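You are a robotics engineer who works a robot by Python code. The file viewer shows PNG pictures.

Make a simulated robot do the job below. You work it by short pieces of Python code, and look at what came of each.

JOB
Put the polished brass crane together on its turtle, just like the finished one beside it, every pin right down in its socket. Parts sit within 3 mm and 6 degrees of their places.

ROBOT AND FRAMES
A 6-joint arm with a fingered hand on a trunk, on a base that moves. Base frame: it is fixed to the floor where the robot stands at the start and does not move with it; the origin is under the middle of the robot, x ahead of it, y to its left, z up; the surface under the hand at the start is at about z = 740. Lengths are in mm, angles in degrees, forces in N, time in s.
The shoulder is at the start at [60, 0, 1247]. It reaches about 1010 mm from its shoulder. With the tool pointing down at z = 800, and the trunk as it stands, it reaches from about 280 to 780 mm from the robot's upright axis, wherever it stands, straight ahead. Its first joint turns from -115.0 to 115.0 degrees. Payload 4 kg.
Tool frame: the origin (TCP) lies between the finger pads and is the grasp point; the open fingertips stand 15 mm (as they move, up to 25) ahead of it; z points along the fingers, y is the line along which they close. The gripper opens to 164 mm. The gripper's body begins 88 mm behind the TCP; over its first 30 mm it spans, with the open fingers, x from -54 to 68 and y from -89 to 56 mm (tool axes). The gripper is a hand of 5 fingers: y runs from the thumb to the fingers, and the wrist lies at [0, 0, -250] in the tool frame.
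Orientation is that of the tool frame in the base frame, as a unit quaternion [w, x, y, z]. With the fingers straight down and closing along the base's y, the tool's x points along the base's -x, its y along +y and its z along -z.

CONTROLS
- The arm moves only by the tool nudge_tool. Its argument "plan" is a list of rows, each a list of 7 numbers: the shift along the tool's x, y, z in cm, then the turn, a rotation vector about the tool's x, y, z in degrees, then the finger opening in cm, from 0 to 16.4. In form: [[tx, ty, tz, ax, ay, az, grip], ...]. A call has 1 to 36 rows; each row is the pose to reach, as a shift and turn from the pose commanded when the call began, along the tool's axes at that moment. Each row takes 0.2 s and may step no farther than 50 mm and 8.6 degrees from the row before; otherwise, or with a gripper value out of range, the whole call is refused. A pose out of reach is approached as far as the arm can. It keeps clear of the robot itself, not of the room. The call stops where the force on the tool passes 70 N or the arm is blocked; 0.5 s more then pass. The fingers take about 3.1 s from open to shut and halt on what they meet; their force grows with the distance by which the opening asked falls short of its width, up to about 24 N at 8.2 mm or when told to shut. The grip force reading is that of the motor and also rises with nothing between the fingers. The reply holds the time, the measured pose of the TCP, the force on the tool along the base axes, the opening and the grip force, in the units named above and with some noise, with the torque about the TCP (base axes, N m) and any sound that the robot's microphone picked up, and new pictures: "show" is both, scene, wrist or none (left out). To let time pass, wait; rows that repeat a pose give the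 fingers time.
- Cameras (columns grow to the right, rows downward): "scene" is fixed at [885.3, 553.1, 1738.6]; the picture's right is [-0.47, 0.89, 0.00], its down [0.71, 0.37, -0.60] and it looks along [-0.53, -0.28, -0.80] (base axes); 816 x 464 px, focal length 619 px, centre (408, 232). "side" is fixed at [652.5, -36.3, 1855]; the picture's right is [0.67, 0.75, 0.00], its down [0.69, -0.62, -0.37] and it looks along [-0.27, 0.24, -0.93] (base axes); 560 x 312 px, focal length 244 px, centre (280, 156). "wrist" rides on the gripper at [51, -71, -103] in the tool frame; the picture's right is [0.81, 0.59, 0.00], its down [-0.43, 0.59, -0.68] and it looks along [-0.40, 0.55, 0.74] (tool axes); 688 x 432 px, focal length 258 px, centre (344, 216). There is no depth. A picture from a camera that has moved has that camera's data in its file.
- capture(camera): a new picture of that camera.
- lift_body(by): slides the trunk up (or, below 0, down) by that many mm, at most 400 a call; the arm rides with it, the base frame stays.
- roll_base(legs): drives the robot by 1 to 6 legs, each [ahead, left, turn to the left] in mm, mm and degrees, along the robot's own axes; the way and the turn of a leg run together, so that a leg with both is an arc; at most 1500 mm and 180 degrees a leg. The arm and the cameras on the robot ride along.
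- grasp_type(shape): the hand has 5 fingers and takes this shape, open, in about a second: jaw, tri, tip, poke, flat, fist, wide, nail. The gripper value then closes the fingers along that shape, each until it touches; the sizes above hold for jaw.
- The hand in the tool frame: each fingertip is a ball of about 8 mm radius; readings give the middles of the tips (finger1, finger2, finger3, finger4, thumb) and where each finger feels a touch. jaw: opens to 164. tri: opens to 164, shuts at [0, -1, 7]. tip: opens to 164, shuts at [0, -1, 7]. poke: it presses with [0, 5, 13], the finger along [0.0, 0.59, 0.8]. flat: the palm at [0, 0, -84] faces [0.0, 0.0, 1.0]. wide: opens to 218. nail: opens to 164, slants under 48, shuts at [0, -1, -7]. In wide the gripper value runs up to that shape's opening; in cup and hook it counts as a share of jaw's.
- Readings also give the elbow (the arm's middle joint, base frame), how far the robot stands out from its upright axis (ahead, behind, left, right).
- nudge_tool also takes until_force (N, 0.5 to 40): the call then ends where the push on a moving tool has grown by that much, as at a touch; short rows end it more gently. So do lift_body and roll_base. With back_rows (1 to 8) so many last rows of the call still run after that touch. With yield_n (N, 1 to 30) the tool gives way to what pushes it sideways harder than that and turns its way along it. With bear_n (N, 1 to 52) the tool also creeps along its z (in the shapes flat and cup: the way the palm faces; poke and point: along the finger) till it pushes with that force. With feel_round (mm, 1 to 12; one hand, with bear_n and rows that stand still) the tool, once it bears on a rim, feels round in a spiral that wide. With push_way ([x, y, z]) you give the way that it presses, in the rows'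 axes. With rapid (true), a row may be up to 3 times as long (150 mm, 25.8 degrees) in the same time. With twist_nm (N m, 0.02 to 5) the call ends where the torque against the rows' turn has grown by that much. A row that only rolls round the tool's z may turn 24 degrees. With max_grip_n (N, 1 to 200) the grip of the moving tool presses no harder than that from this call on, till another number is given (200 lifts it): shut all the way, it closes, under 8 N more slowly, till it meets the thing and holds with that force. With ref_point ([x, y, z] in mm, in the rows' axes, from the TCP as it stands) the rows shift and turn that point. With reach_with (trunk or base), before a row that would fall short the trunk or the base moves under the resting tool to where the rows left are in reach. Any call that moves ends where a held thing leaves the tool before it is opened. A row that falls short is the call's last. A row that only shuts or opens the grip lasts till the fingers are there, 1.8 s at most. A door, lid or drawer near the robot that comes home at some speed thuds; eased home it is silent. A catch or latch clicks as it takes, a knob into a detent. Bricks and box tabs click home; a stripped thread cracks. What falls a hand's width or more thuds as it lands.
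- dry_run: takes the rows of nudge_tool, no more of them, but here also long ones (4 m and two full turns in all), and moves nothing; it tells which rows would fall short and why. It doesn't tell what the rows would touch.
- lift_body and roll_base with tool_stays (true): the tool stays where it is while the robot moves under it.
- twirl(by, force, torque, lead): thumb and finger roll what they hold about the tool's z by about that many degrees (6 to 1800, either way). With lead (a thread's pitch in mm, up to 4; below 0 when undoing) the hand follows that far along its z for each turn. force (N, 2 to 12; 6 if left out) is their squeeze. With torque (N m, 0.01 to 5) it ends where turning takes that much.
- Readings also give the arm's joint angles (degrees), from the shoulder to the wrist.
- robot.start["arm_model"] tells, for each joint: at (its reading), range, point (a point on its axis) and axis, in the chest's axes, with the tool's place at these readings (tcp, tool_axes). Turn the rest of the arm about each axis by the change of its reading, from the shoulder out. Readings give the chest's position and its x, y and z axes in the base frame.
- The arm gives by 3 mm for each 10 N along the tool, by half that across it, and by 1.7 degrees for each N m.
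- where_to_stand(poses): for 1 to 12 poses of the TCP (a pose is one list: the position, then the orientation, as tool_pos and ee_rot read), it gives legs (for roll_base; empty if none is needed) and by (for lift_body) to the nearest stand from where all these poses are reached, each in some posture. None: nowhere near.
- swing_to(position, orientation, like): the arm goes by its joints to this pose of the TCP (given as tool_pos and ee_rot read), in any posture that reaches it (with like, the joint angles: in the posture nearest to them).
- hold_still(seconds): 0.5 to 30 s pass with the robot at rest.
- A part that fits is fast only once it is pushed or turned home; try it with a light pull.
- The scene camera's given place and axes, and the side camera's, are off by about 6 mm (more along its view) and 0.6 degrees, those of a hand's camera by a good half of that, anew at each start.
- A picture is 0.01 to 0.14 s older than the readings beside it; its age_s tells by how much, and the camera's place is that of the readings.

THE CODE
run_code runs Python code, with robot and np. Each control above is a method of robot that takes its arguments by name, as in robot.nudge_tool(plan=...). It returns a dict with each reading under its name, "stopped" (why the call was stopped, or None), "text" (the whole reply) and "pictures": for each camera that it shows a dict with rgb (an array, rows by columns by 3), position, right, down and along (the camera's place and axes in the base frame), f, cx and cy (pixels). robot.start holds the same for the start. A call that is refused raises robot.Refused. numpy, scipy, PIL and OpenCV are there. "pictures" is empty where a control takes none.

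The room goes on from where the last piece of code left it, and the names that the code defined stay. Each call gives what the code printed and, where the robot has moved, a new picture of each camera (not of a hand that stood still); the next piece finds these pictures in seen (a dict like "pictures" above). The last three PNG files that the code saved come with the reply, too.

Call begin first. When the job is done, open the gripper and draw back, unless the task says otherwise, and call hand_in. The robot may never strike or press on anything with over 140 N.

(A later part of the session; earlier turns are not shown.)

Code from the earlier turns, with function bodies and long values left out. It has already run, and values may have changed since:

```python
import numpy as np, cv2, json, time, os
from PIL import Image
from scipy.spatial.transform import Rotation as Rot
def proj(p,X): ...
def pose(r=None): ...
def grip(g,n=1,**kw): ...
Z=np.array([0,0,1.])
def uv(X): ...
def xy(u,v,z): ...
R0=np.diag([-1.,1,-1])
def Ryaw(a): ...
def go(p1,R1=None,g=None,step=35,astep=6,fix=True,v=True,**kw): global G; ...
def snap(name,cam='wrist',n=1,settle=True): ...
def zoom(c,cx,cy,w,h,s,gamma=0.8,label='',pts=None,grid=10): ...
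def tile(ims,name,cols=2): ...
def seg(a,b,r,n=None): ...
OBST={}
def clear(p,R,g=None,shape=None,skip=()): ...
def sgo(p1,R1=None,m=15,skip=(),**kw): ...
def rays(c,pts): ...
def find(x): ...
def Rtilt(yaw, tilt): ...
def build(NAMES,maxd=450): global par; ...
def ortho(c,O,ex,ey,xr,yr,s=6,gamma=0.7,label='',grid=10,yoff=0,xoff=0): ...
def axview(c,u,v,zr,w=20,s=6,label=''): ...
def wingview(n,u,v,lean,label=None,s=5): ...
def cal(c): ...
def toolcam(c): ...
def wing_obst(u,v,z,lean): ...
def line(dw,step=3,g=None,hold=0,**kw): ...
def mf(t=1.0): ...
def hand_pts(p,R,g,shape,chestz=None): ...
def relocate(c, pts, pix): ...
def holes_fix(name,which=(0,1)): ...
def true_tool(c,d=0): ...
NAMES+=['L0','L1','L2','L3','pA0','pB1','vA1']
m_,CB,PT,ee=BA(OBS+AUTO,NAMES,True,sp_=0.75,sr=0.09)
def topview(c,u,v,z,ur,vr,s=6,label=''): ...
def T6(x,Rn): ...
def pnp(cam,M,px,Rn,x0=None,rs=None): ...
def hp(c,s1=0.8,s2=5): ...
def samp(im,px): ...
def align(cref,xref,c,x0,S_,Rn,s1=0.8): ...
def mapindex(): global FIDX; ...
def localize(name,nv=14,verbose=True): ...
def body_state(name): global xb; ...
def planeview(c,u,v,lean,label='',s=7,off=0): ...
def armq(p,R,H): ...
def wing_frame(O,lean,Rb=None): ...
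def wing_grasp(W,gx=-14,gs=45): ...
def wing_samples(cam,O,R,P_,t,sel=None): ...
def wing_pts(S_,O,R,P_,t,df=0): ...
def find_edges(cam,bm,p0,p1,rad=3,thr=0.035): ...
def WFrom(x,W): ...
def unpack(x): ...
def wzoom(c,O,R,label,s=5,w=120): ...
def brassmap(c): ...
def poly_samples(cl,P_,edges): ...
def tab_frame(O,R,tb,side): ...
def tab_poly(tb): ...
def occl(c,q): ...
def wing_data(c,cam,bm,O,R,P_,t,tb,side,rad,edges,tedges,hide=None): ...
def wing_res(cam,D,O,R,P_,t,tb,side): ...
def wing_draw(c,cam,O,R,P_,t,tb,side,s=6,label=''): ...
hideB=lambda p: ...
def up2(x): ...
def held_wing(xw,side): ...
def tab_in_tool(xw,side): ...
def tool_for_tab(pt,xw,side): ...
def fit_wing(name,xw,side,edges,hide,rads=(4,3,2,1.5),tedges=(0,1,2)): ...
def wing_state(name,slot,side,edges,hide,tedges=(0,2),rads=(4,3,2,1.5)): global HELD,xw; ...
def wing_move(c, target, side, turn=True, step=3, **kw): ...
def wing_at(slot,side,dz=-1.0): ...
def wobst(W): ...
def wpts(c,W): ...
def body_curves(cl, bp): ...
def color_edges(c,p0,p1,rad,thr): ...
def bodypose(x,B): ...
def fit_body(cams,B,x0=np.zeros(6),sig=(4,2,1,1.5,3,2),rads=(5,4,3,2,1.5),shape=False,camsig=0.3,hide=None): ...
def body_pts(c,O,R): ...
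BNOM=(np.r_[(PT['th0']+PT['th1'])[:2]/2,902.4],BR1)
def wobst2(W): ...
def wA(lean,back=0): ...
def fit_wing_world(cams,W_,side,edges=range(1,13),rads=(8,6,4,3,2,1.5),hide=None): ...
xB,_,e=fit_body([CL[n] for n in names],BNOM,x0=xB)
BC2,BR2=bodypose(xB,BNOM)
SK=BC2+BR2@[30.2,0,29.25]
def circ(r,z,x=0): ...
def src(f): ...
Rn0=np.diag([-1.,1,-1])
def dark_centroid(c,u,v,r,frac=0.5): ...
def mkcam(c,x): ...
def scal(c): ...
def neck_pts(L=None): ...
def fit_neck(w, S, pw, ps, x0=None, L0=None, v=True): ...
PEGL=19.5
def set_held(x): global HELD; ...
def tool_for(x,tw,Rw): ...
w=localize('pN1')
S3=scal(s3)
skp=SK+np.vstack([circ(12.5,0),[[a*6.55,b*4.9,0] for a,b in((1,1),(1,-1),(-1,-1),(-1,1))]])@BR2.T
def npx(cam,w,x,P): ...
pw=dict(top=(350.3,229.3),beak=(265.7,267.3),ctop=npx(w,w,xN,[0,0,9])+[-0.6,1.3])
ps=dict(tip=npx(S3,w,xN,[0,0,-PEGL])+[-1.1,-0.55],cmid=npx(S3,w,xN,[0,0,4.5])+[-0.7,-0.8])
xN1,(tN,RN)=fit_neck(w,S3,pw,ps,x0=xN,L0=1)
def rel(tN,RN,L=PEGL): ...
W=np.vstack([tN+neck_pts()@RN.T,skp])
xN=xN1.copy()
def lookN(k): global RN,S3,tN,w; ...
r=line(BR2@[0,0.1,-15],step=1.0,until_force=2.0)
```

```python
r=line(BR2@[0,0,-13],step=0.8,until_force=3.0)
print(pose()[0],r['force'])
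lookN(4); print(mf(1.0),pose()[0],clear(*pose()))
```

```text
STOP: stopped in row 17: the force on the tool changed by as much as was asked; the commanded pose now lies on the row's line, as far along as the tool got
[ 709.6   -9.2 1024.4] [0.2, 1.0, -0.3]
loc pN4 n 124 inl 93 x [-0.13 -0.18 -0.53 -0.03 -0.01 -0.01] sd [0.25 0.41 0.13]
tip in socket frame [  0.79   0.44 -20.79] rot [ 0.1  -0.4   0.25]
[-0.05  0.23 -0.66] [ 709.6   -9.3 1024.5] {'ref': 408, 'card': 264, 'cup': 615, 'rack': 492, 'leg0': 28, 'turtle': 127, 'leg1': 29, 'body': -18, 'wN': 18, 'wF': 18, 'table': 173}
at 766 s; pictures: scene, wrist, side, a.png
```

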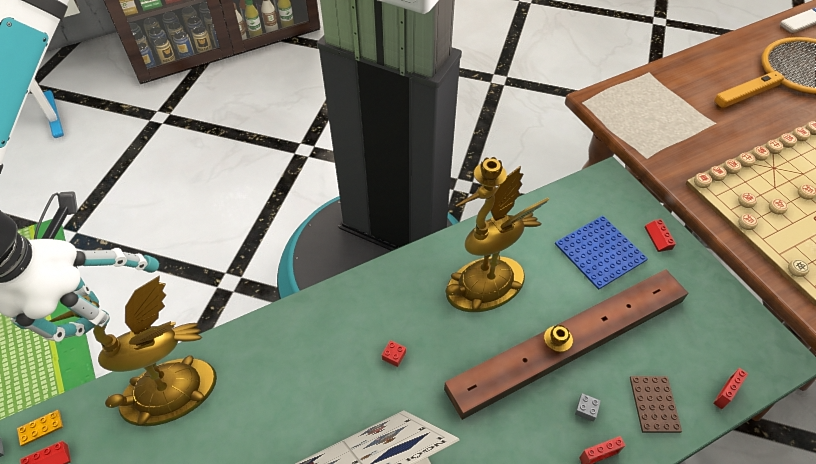

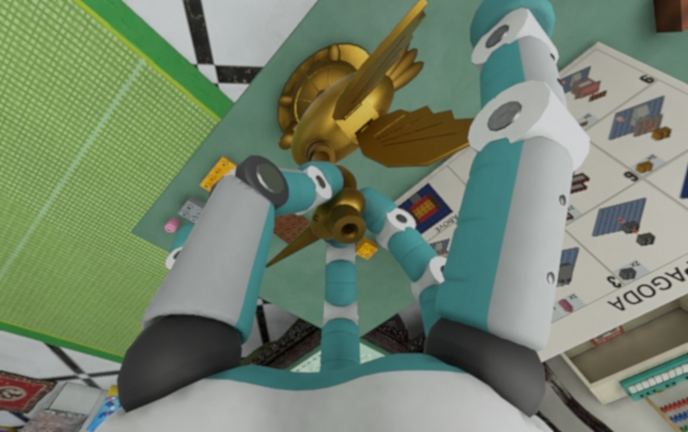

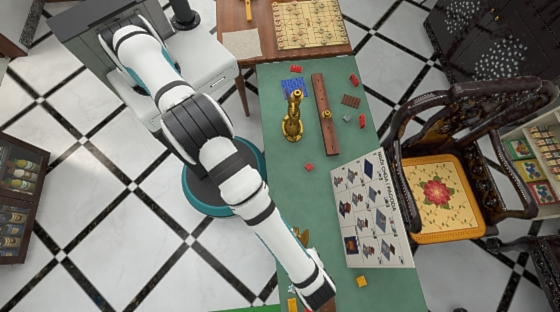

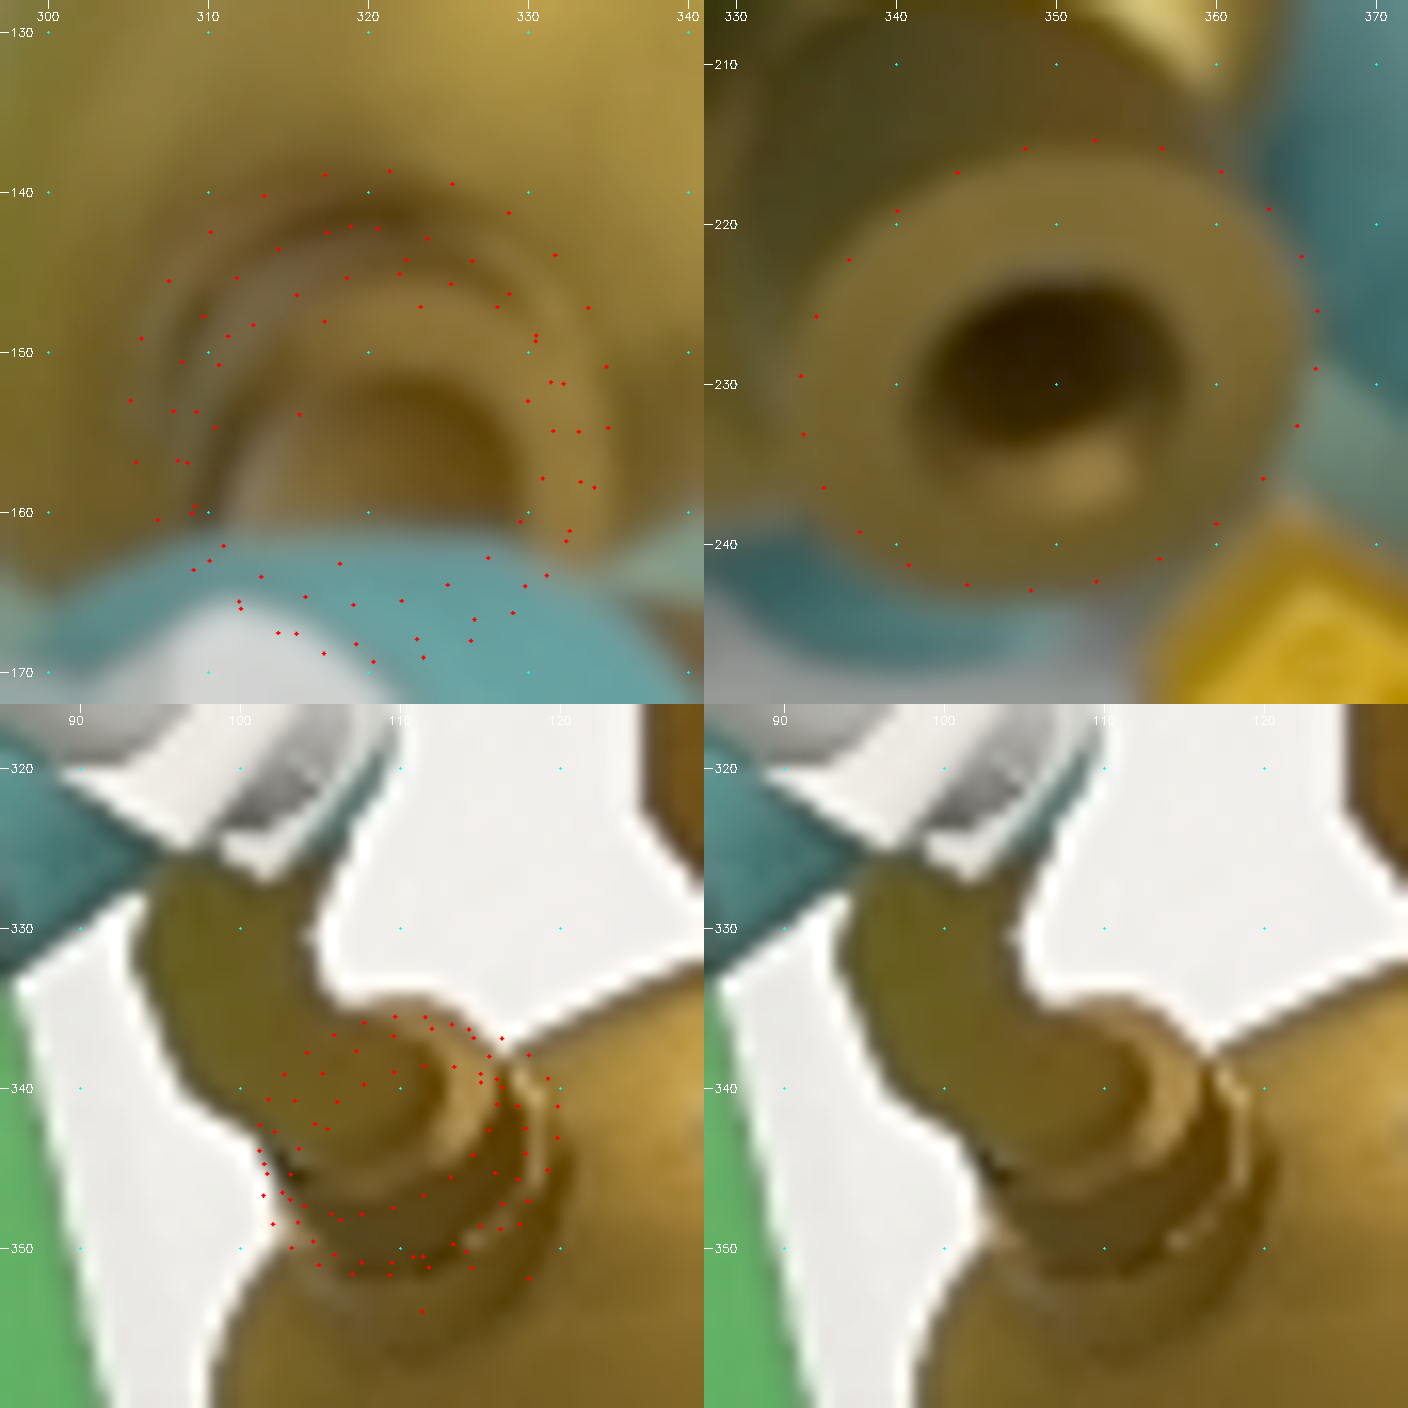

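```python
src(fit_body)
xb,bp,e=fit_body([w],BNOM,x0=xB)[:3]; print(xb)
SKn=BNOM[0]+BNOM[1]@[30.2,0,29.25]
pt,Rt=true_tool(w); pN,RNn=tool_for(xN,SKn+Z*0.3,BNOM[1]); p,R=pose()
print(uv(pt),uv(pN),uv(p))
r=go(p+(pN-pt),RNn,step=0.9,astep=0.3,fix=False,until_force=4.0)
lookN(5); print(mf(1.0),pose()[0])
xb,bp,e=fit_body([w],BNOM,x0=np.zeros(6))[:3]; print(xb)
Image.fromarray(zoom(S3,130,345,160,160,6)).save('b.png')
```

```text
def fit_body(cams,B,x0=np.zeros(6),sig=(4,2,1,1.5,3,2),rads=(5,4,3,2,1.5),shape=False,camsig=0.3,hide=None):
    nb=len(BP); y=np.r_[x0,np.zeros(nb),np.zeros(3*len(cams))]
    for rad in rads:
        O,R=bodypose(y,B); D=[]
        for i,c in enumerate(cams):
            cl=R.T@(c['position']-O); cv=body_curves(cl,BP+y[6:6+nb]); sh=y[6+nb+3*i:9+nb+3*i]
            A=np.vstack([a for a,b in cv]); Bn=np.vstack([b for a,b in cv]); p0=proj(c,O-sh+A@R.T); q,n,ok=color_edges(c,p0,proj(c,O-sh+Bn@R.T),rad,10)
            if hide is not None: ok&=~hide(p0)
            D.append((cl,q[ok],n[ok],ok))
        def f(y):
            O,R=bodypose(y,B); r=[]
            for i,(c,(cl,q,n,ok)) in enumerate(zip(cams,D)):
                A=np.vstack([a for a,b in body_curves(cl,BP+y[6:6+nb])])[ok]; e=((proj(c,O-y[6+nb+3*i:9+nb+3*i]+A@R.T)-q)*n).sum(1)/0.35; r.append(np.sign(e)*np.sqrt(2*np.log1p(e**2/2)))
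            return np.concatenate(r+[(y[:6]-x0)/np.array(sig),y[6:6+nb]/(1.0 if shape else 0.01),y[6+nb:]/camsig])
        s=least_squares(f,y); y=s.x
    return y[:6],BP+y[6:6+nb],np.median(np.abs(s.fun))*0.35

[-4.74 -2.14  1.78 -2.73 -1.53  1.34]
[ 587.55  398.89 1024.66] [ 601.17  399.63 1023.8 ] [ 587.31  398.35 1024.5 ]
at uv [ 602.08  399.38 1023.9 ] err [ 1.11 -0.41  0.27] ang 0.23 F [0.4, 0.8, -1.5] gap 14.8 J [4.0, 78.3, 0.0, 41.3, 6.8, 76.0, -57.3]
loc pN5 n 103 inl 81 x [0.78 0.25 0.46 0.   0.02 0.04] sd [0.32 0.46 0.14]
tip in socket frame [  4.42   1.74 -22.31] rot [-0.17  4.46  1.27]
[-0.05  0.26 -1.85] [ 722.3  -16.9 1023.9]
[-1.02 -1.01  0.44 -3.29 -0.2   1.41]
at 772 s; pictures: scene, wrist, side, a.png, b.png
```

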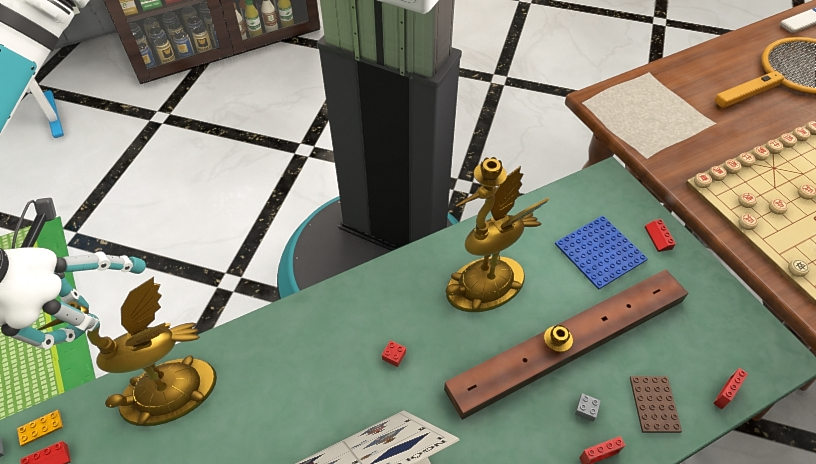

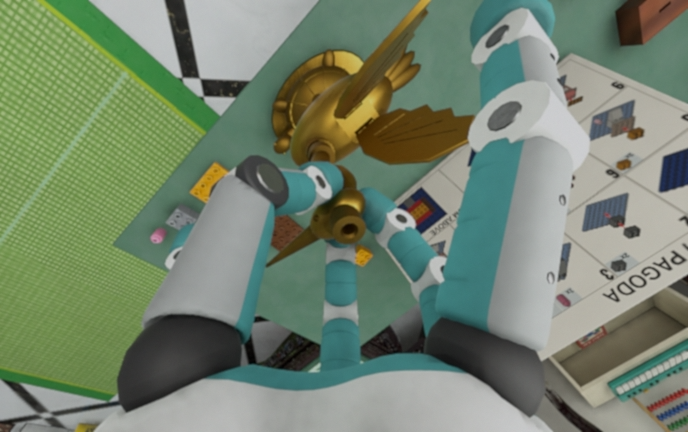

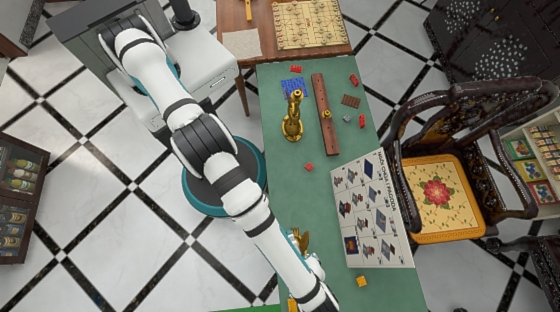

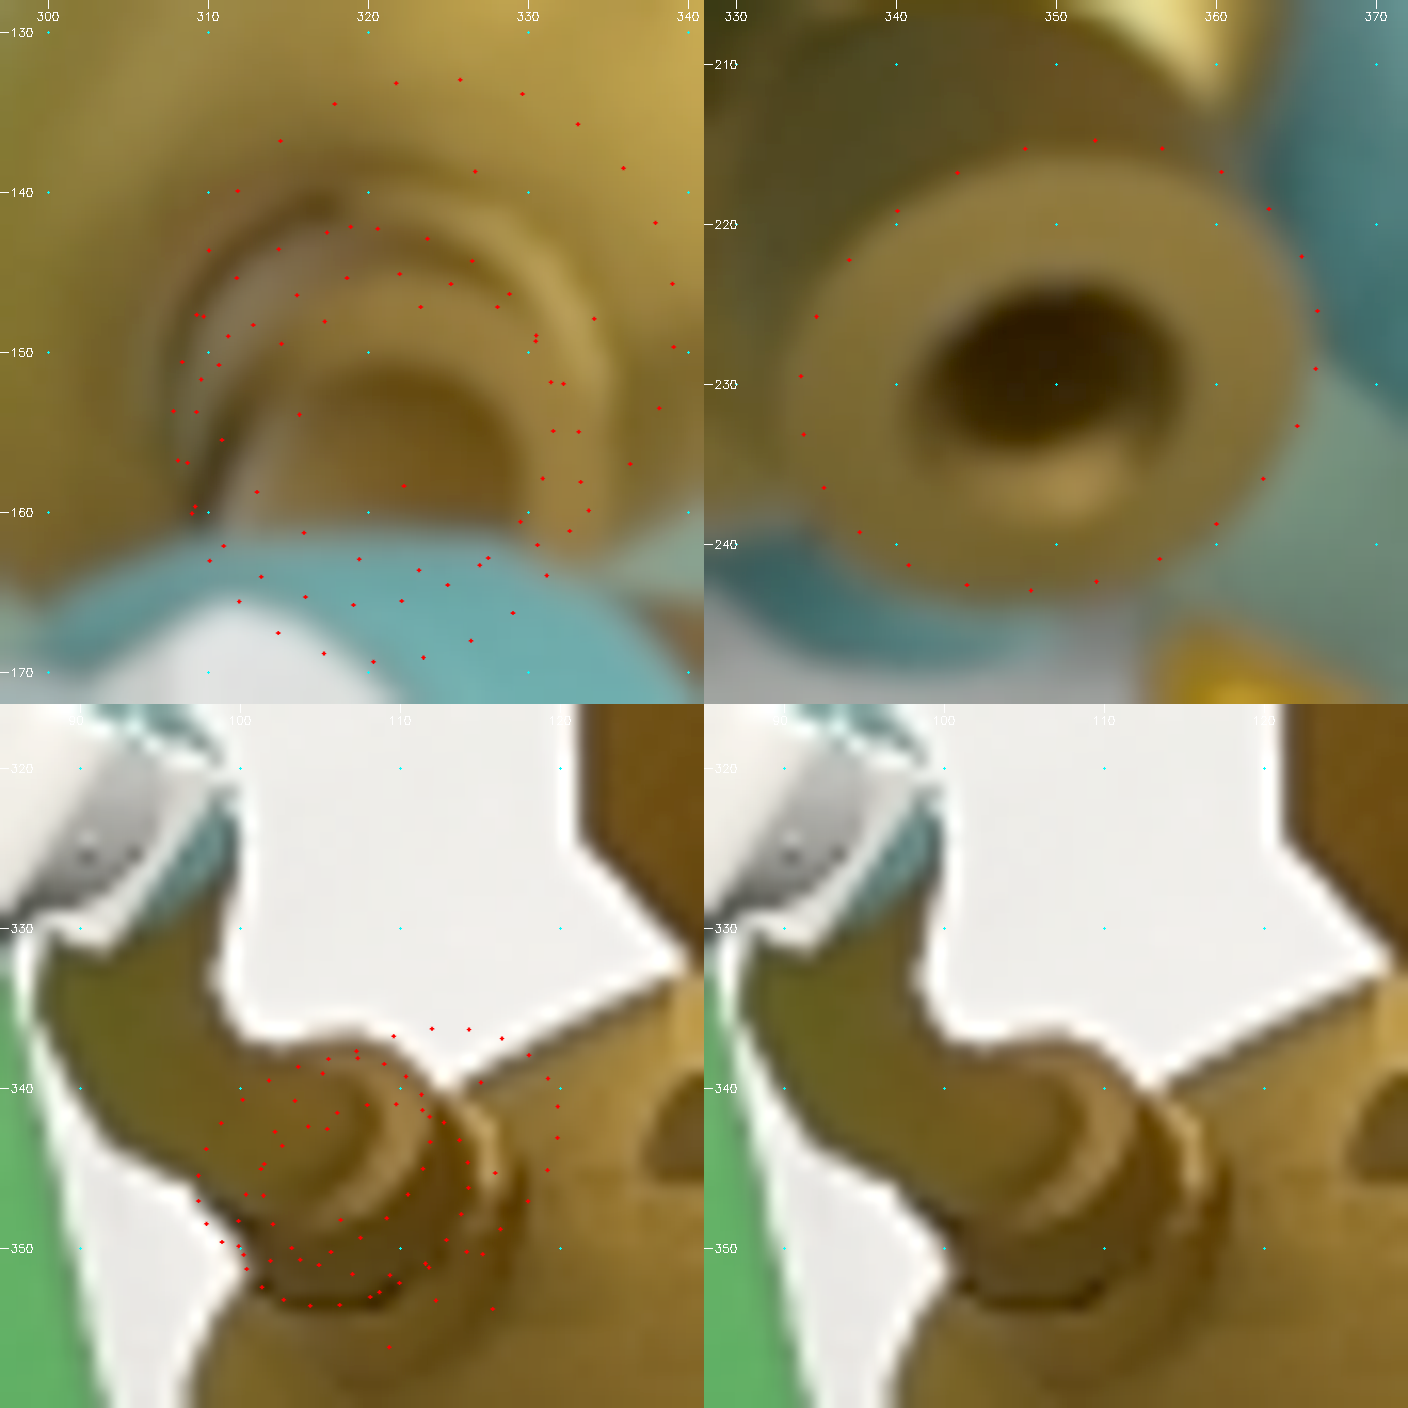

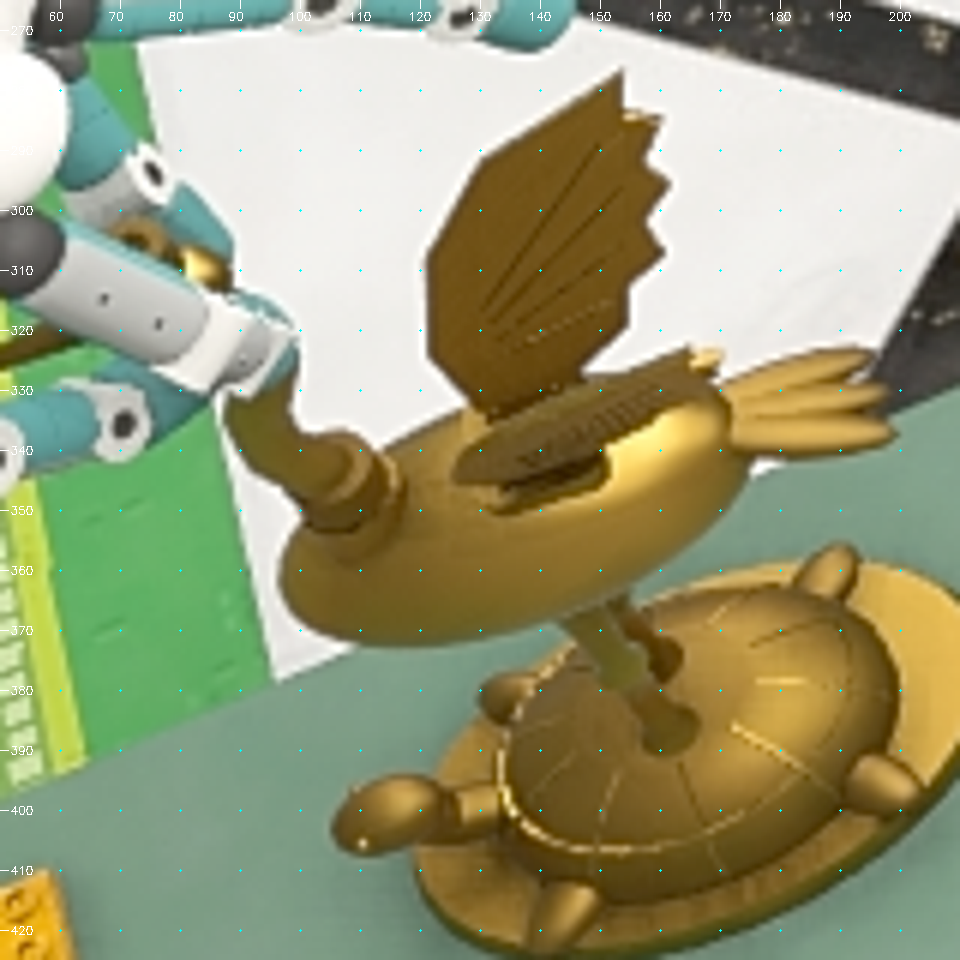

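```python
r=line([0,0,-4],step=0.4,until_force=2.2); print(pose()[0],r['force'],mf(1.0))
lookN(6)
xb,bp,e=fit_body([w,S3],BNOM,x0=np.zeros(6))[:3]; print(xb)
for g in (14,24,30,40): print(g,clear(*pose(),g=g))
Image.fromarray(zoom(S3,130,345,160,160,6)).save('b.png')
```

```text
STOP: stopped in row 6: the force on the tool changed by as much as was asked; the commanded pose now lies on the row's line, as far along as the tool got
[ 722.6  -17.3 1023.7] [-0.8, -0.4, -1.1] [-0.14  0.18 -0.83]
loc pN6 n 101 inl 78 x [0.72 0.32 0.42 0.01 0.01 0.05] sd [0.32 0.45 0.13]
tip in socket frame [  4.77   1.75 -22.45] rot [-0.14  4.47  1.27]
[-0.8  -0.62 -0.43 -4.15 -0.4   0.32]
14 {'ref': 428, 'card': 262, 'cup': 635, 'rack': 510, 'leg0': 32, 'turtle': 125, 'leg1': 32, 'body': -19, 'wN': 26, 'wF': 25, 'table': 172}
24 {'ref': 428, 'card': 262, 'cup': 635, 'rack': 510, 'leg0': 32, 'turtle': 125, 'leg1': 32, 'body': -19, 'wN': 26, 'wF': 25, 'table': 172}
30 {'ref': 428, 'card': 262, 'cup': 635, 'rack': 510, 'leg0': 32, 'turtle': 125, 'leg1': 32, 'body': -19, 'wN': 26, 'wF': 25, 'table': 172}
40 {'ref': 428, 'card': 262, 'cup': 635, 'rack': 510, 'leg0': 32, 'turtle': 125, 'leg1': 32, 'body': -19, 'wN': 26, 'wF': 25, 'table': 172}
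at 775 s; pictures: scene, wrist, side, a.png, b.png
```

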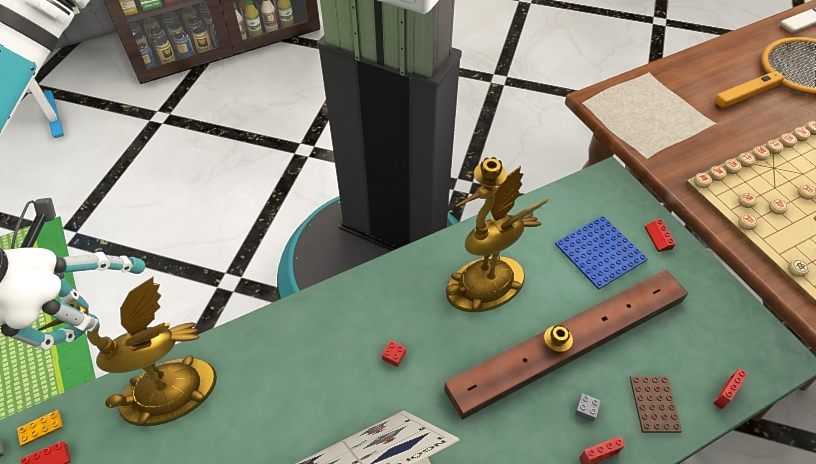

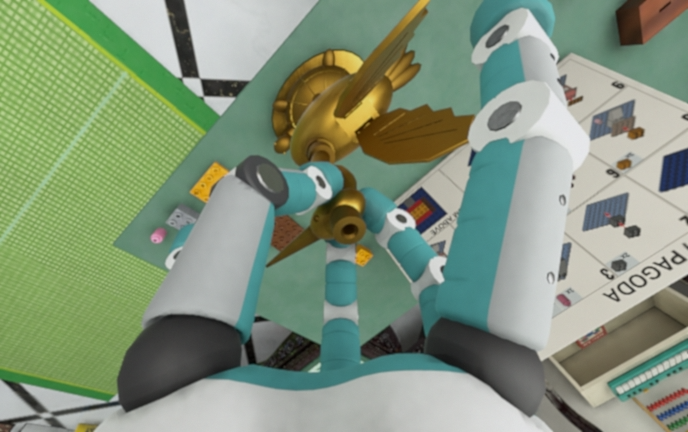

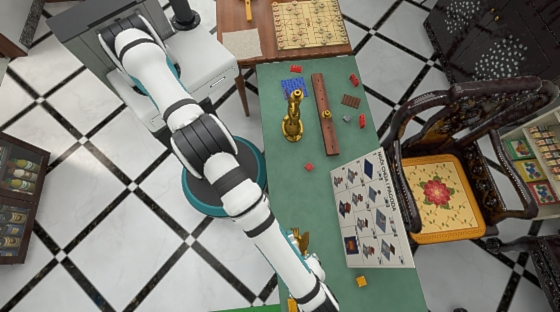

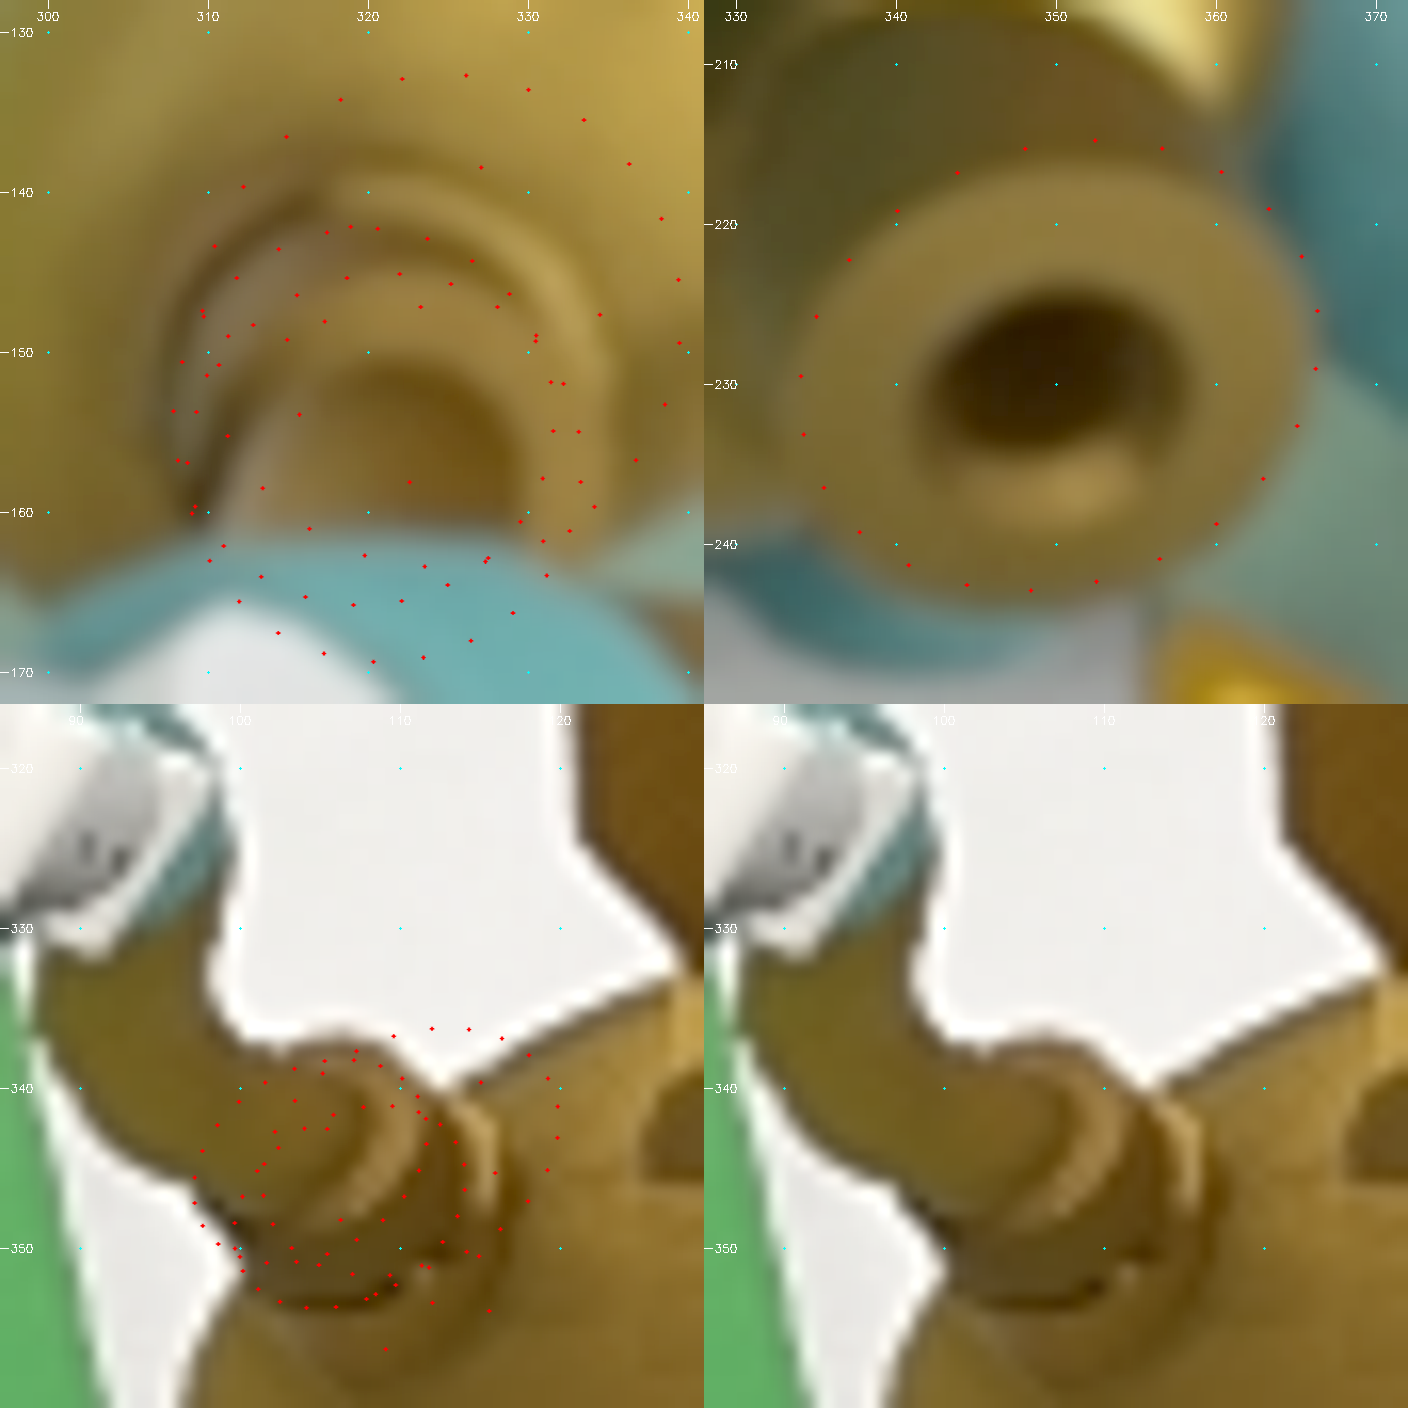

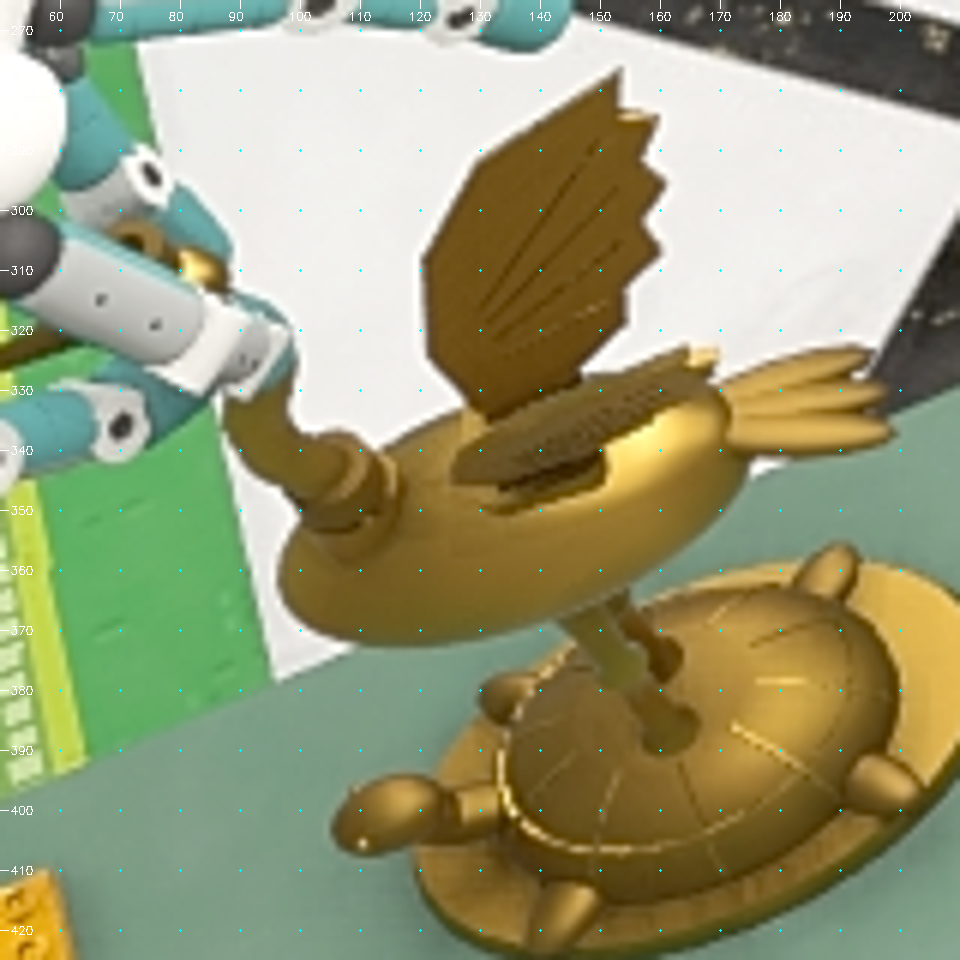

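```python
for g in (17,22,32,48):
    G=g; r=grip(g,2); print(g,r['finger_gap'],r['force'],r.get('touch'),r['stopped'])
HELD=None
lookN(7)
Image.fromarray(zoom(S3,130,345,160,160,6)).save('b.png')
```

```text
17 15.9 [0.6, -0.1, 0.2] [None, [5.5, 5.6, 6.0], [-5.0, 7.5, 2.2], None, [-0.2, -6.8, 4.0]] None
22 21.8 [0.6, -0.6, 0.5] None None
32 30.9 [0.0, 0.4, -0.6] None None
48 47.0 [0.3, -0.6, -0.7] None None
loc pN7 n 84 inl 69 x [0.83 0.01 1.73 0.01 0.06 0.07] sd [0.29 0.44 0.16]
tip in socket frame [  5.02   1.31 -22.31] rot [-0.17  4.46  1.3 ]
at 780 s; pictures: scene, wrist, side, a.png, b.png
```

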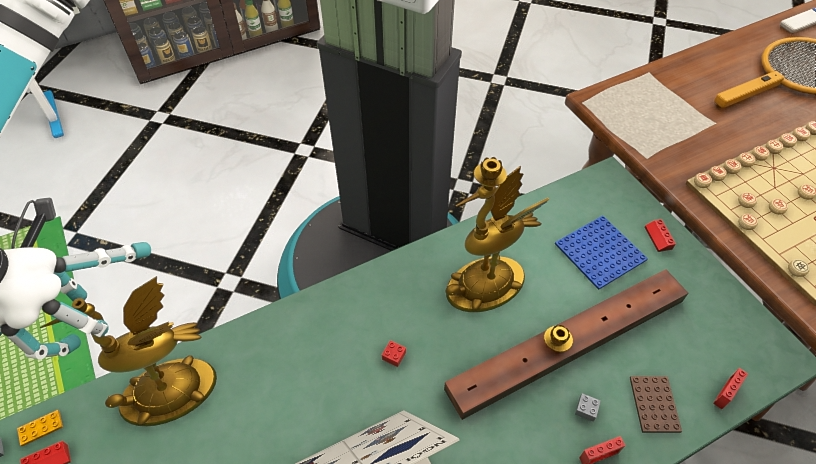

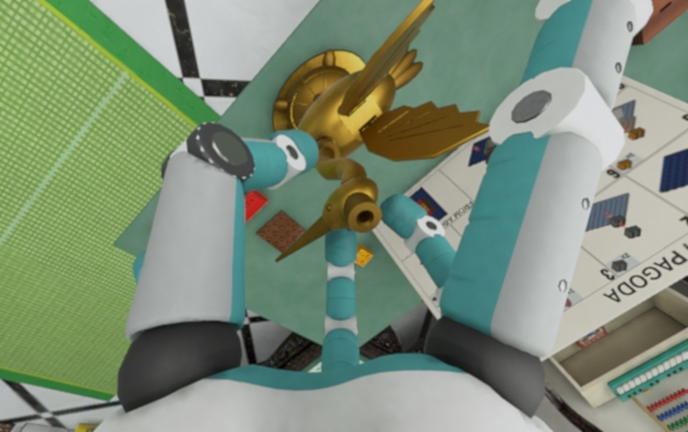

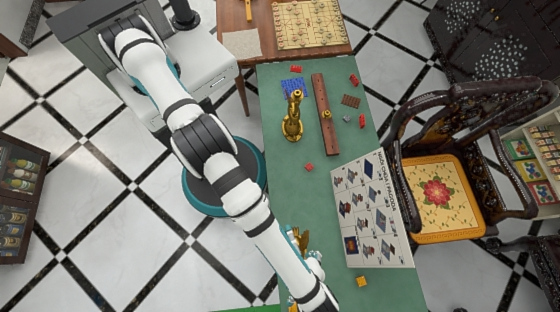

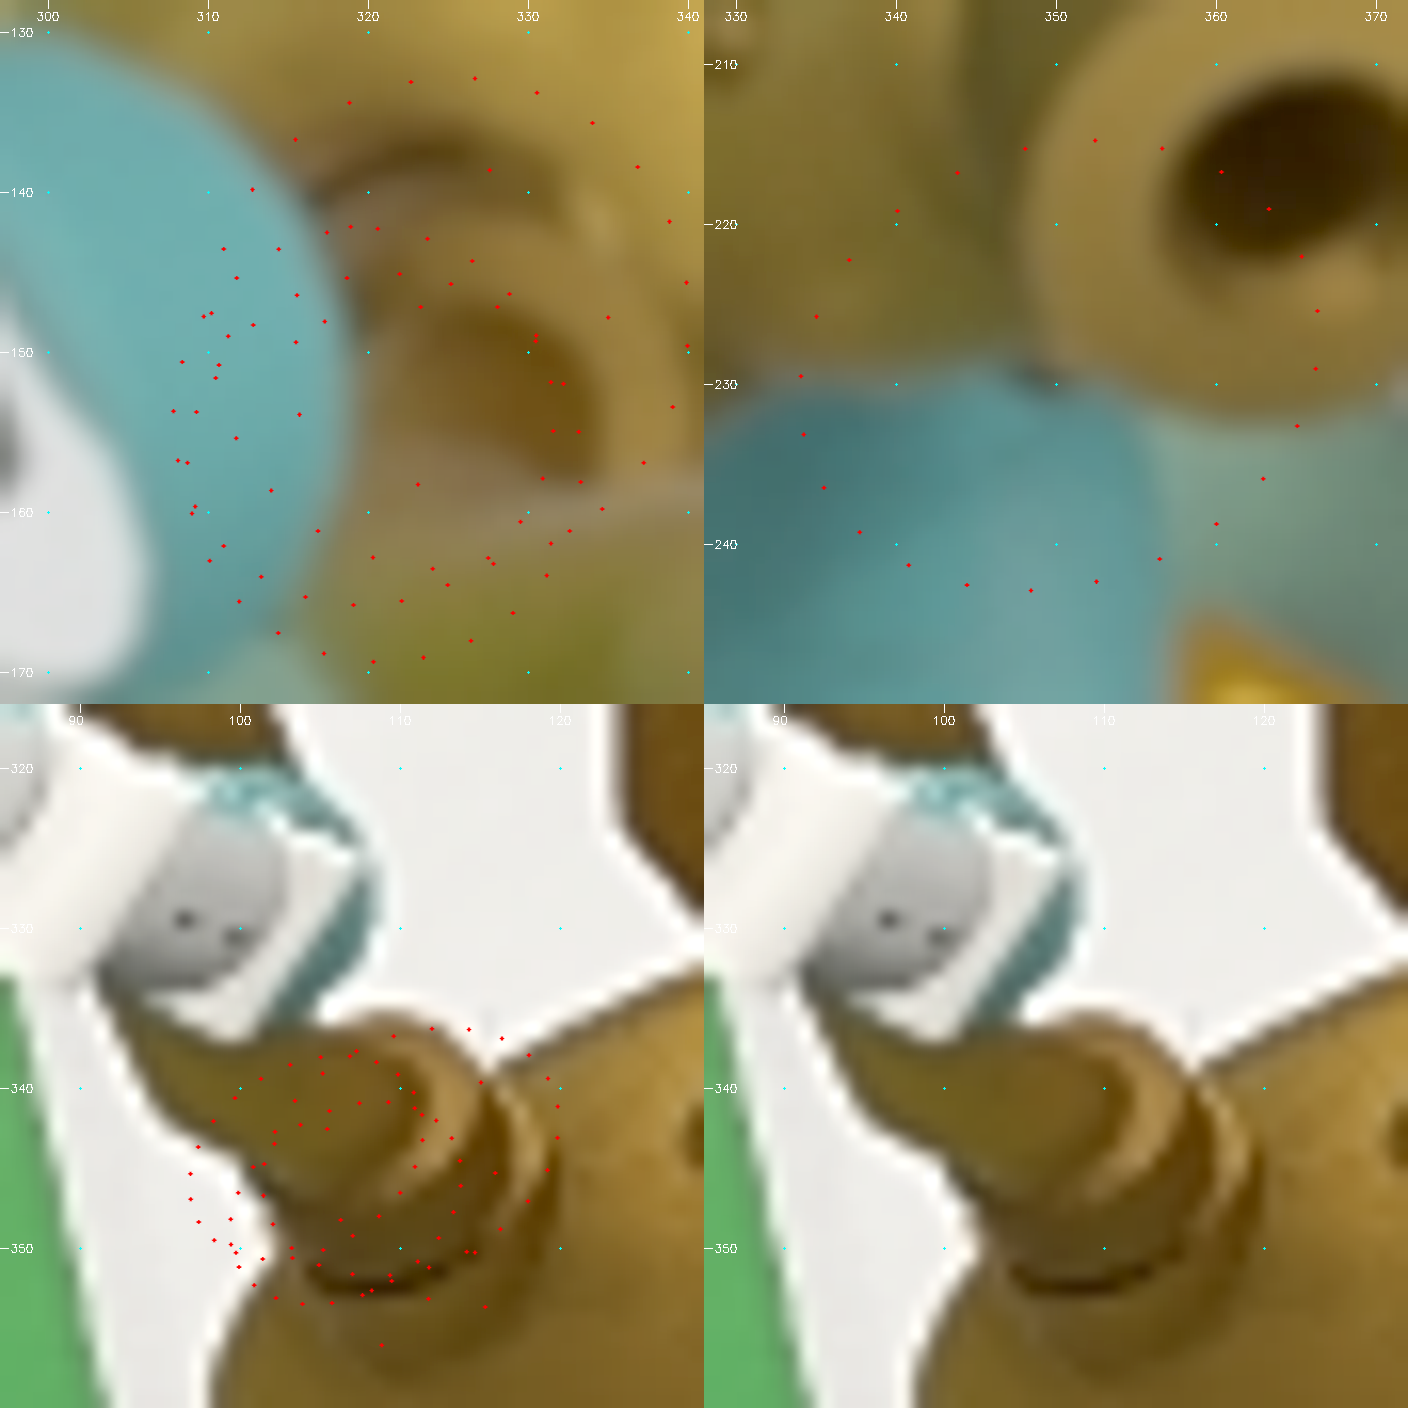

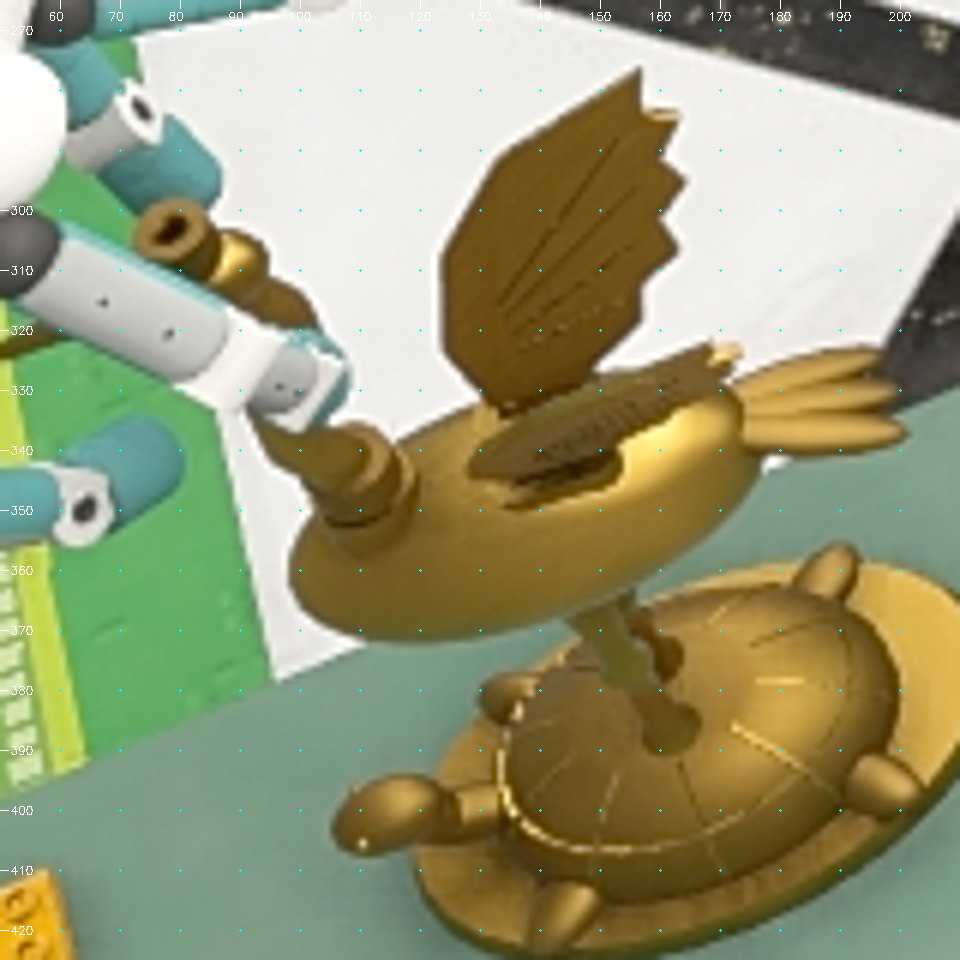

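```python
G=56; grip(G,1)
p,R=pose()
r=line(-R[:,2]*25+Z*35,step=3,until_force=2.5); print(r['force'],r.get('touch'))
snap('vN0',n=2); w=localize('vN0'); S3=scal(snap('sN10',cam='scene',n=4,settle=False))
tile([zoom(w,330,130,200,200,4),zoom(S3,130,345,160,160,5)],'a.png')
```

```text
[0.5, -0.8, 0.9] None
loc vN0 n 86 inl 69 x [-0.85  0.36  0.03  0.02  0.11  0.15] sd [0.32 0.42 0.24]
at 785 s; pictures: scene, wrist, side, a.png
```

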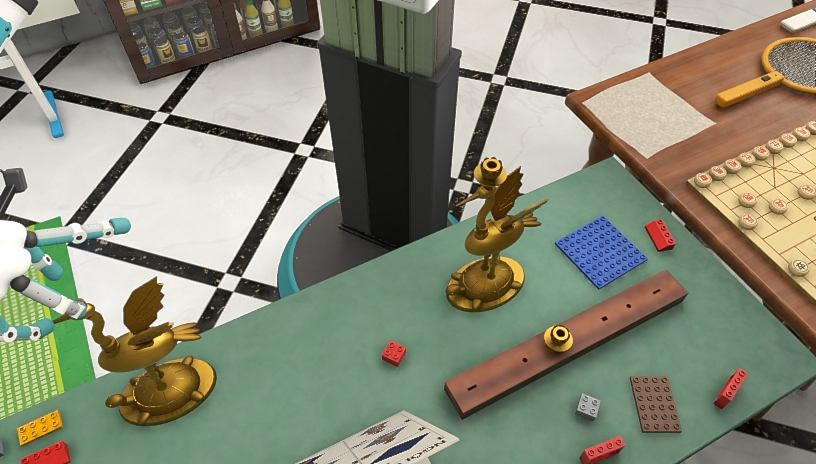

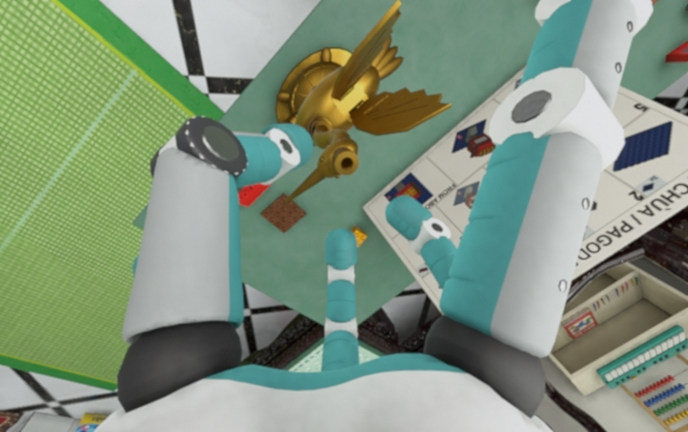

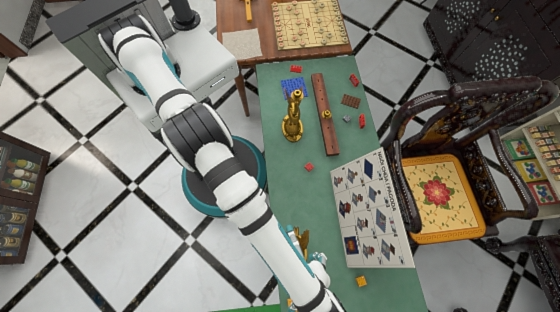

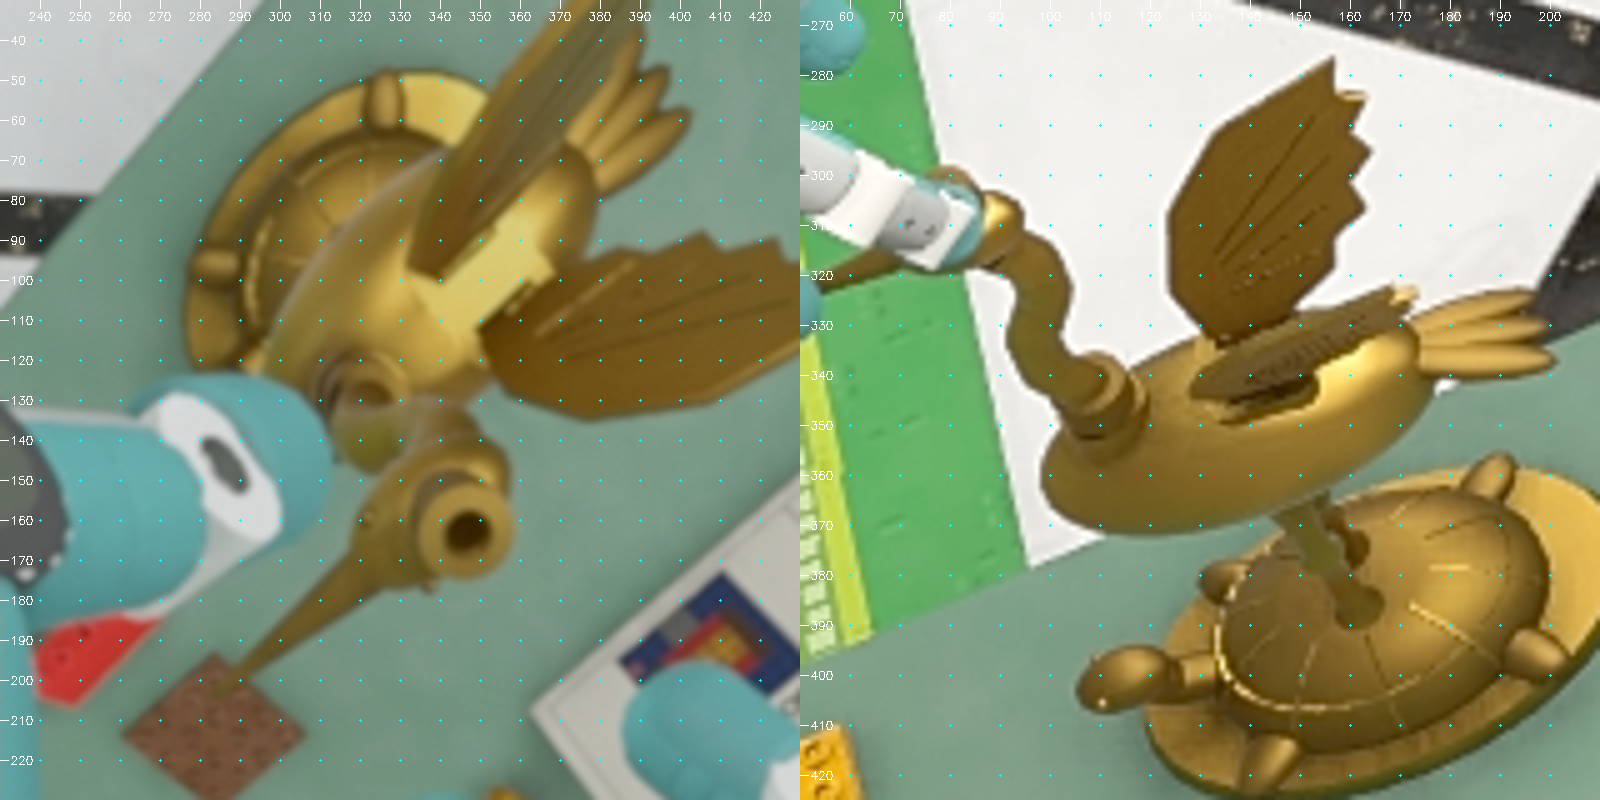

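```python
tN0=SKn+BNOM[1]@[-4,0,1]; RN0=BNOM[1]@Rot.from_rotvec([0,-2,0],degrees=True).as_matrix()
OBST['neck']=np.vstack([seg(tN0+RN0@[0,0,5],tN0+RN0@[0,0,110],14),seg(tN0+RN0@[10,0,98],tN0+RN0@[56,0,94.5],4)])
p,R=pose()
sgo(p+Z*70,R,m=5,step=12)
sgo(xy(560,440,1170),Ryaw(-35)@R0 if np.allclose(Ryaw(0),np.eye(3)) else Ryaw(-35),m=20,step=20,astep=4)
CU=xy(-50.3,644,0)
ims=[axview(CB[n],-50.3,644,(765,825),w=35,s=7,label=n) for n in ('q1','q7','q8','q9','q10','r2','r7','q0')]
tile(ims,'a.png',3)
ims=[axview(CB[n],10,467.8,(1025,1095),w=35,s=7,label=n) for n in NAMES if 30<proj(CB[n],xy(10,467.8,1060))[0]<660 and 20<proj(CB[n],xy(10,467.8,1060))[1]<410 and (xy(10,467.8,1060)-CB[n]['position'])@CB[n]['along']>0]
print(len(ims)); tile(ims[:9],'b.png',3)
```

```text
at uv [ 606.73  398.48 1116.3 ] err [ -2.4  -2.  -35. ] ang 0.48 F [-0.8, 0.5, 0.5] gap 54.3 J [4.3, 68.6, 0.0, 45.6, 6.8, 80.9, -57.0]
at uv [ 558.81  441.13 1170.  ] err [-0.33  1.61  0.  ] ang 0.50 F [0.4, 0.8, 0.4] gap 54.3 J [-3.7, 47.6, 0.0, 74.8, -0.5, 57.4, -50.9]
5
at 788 s; pictures: scene, wrist, side, a.png, b.png
```

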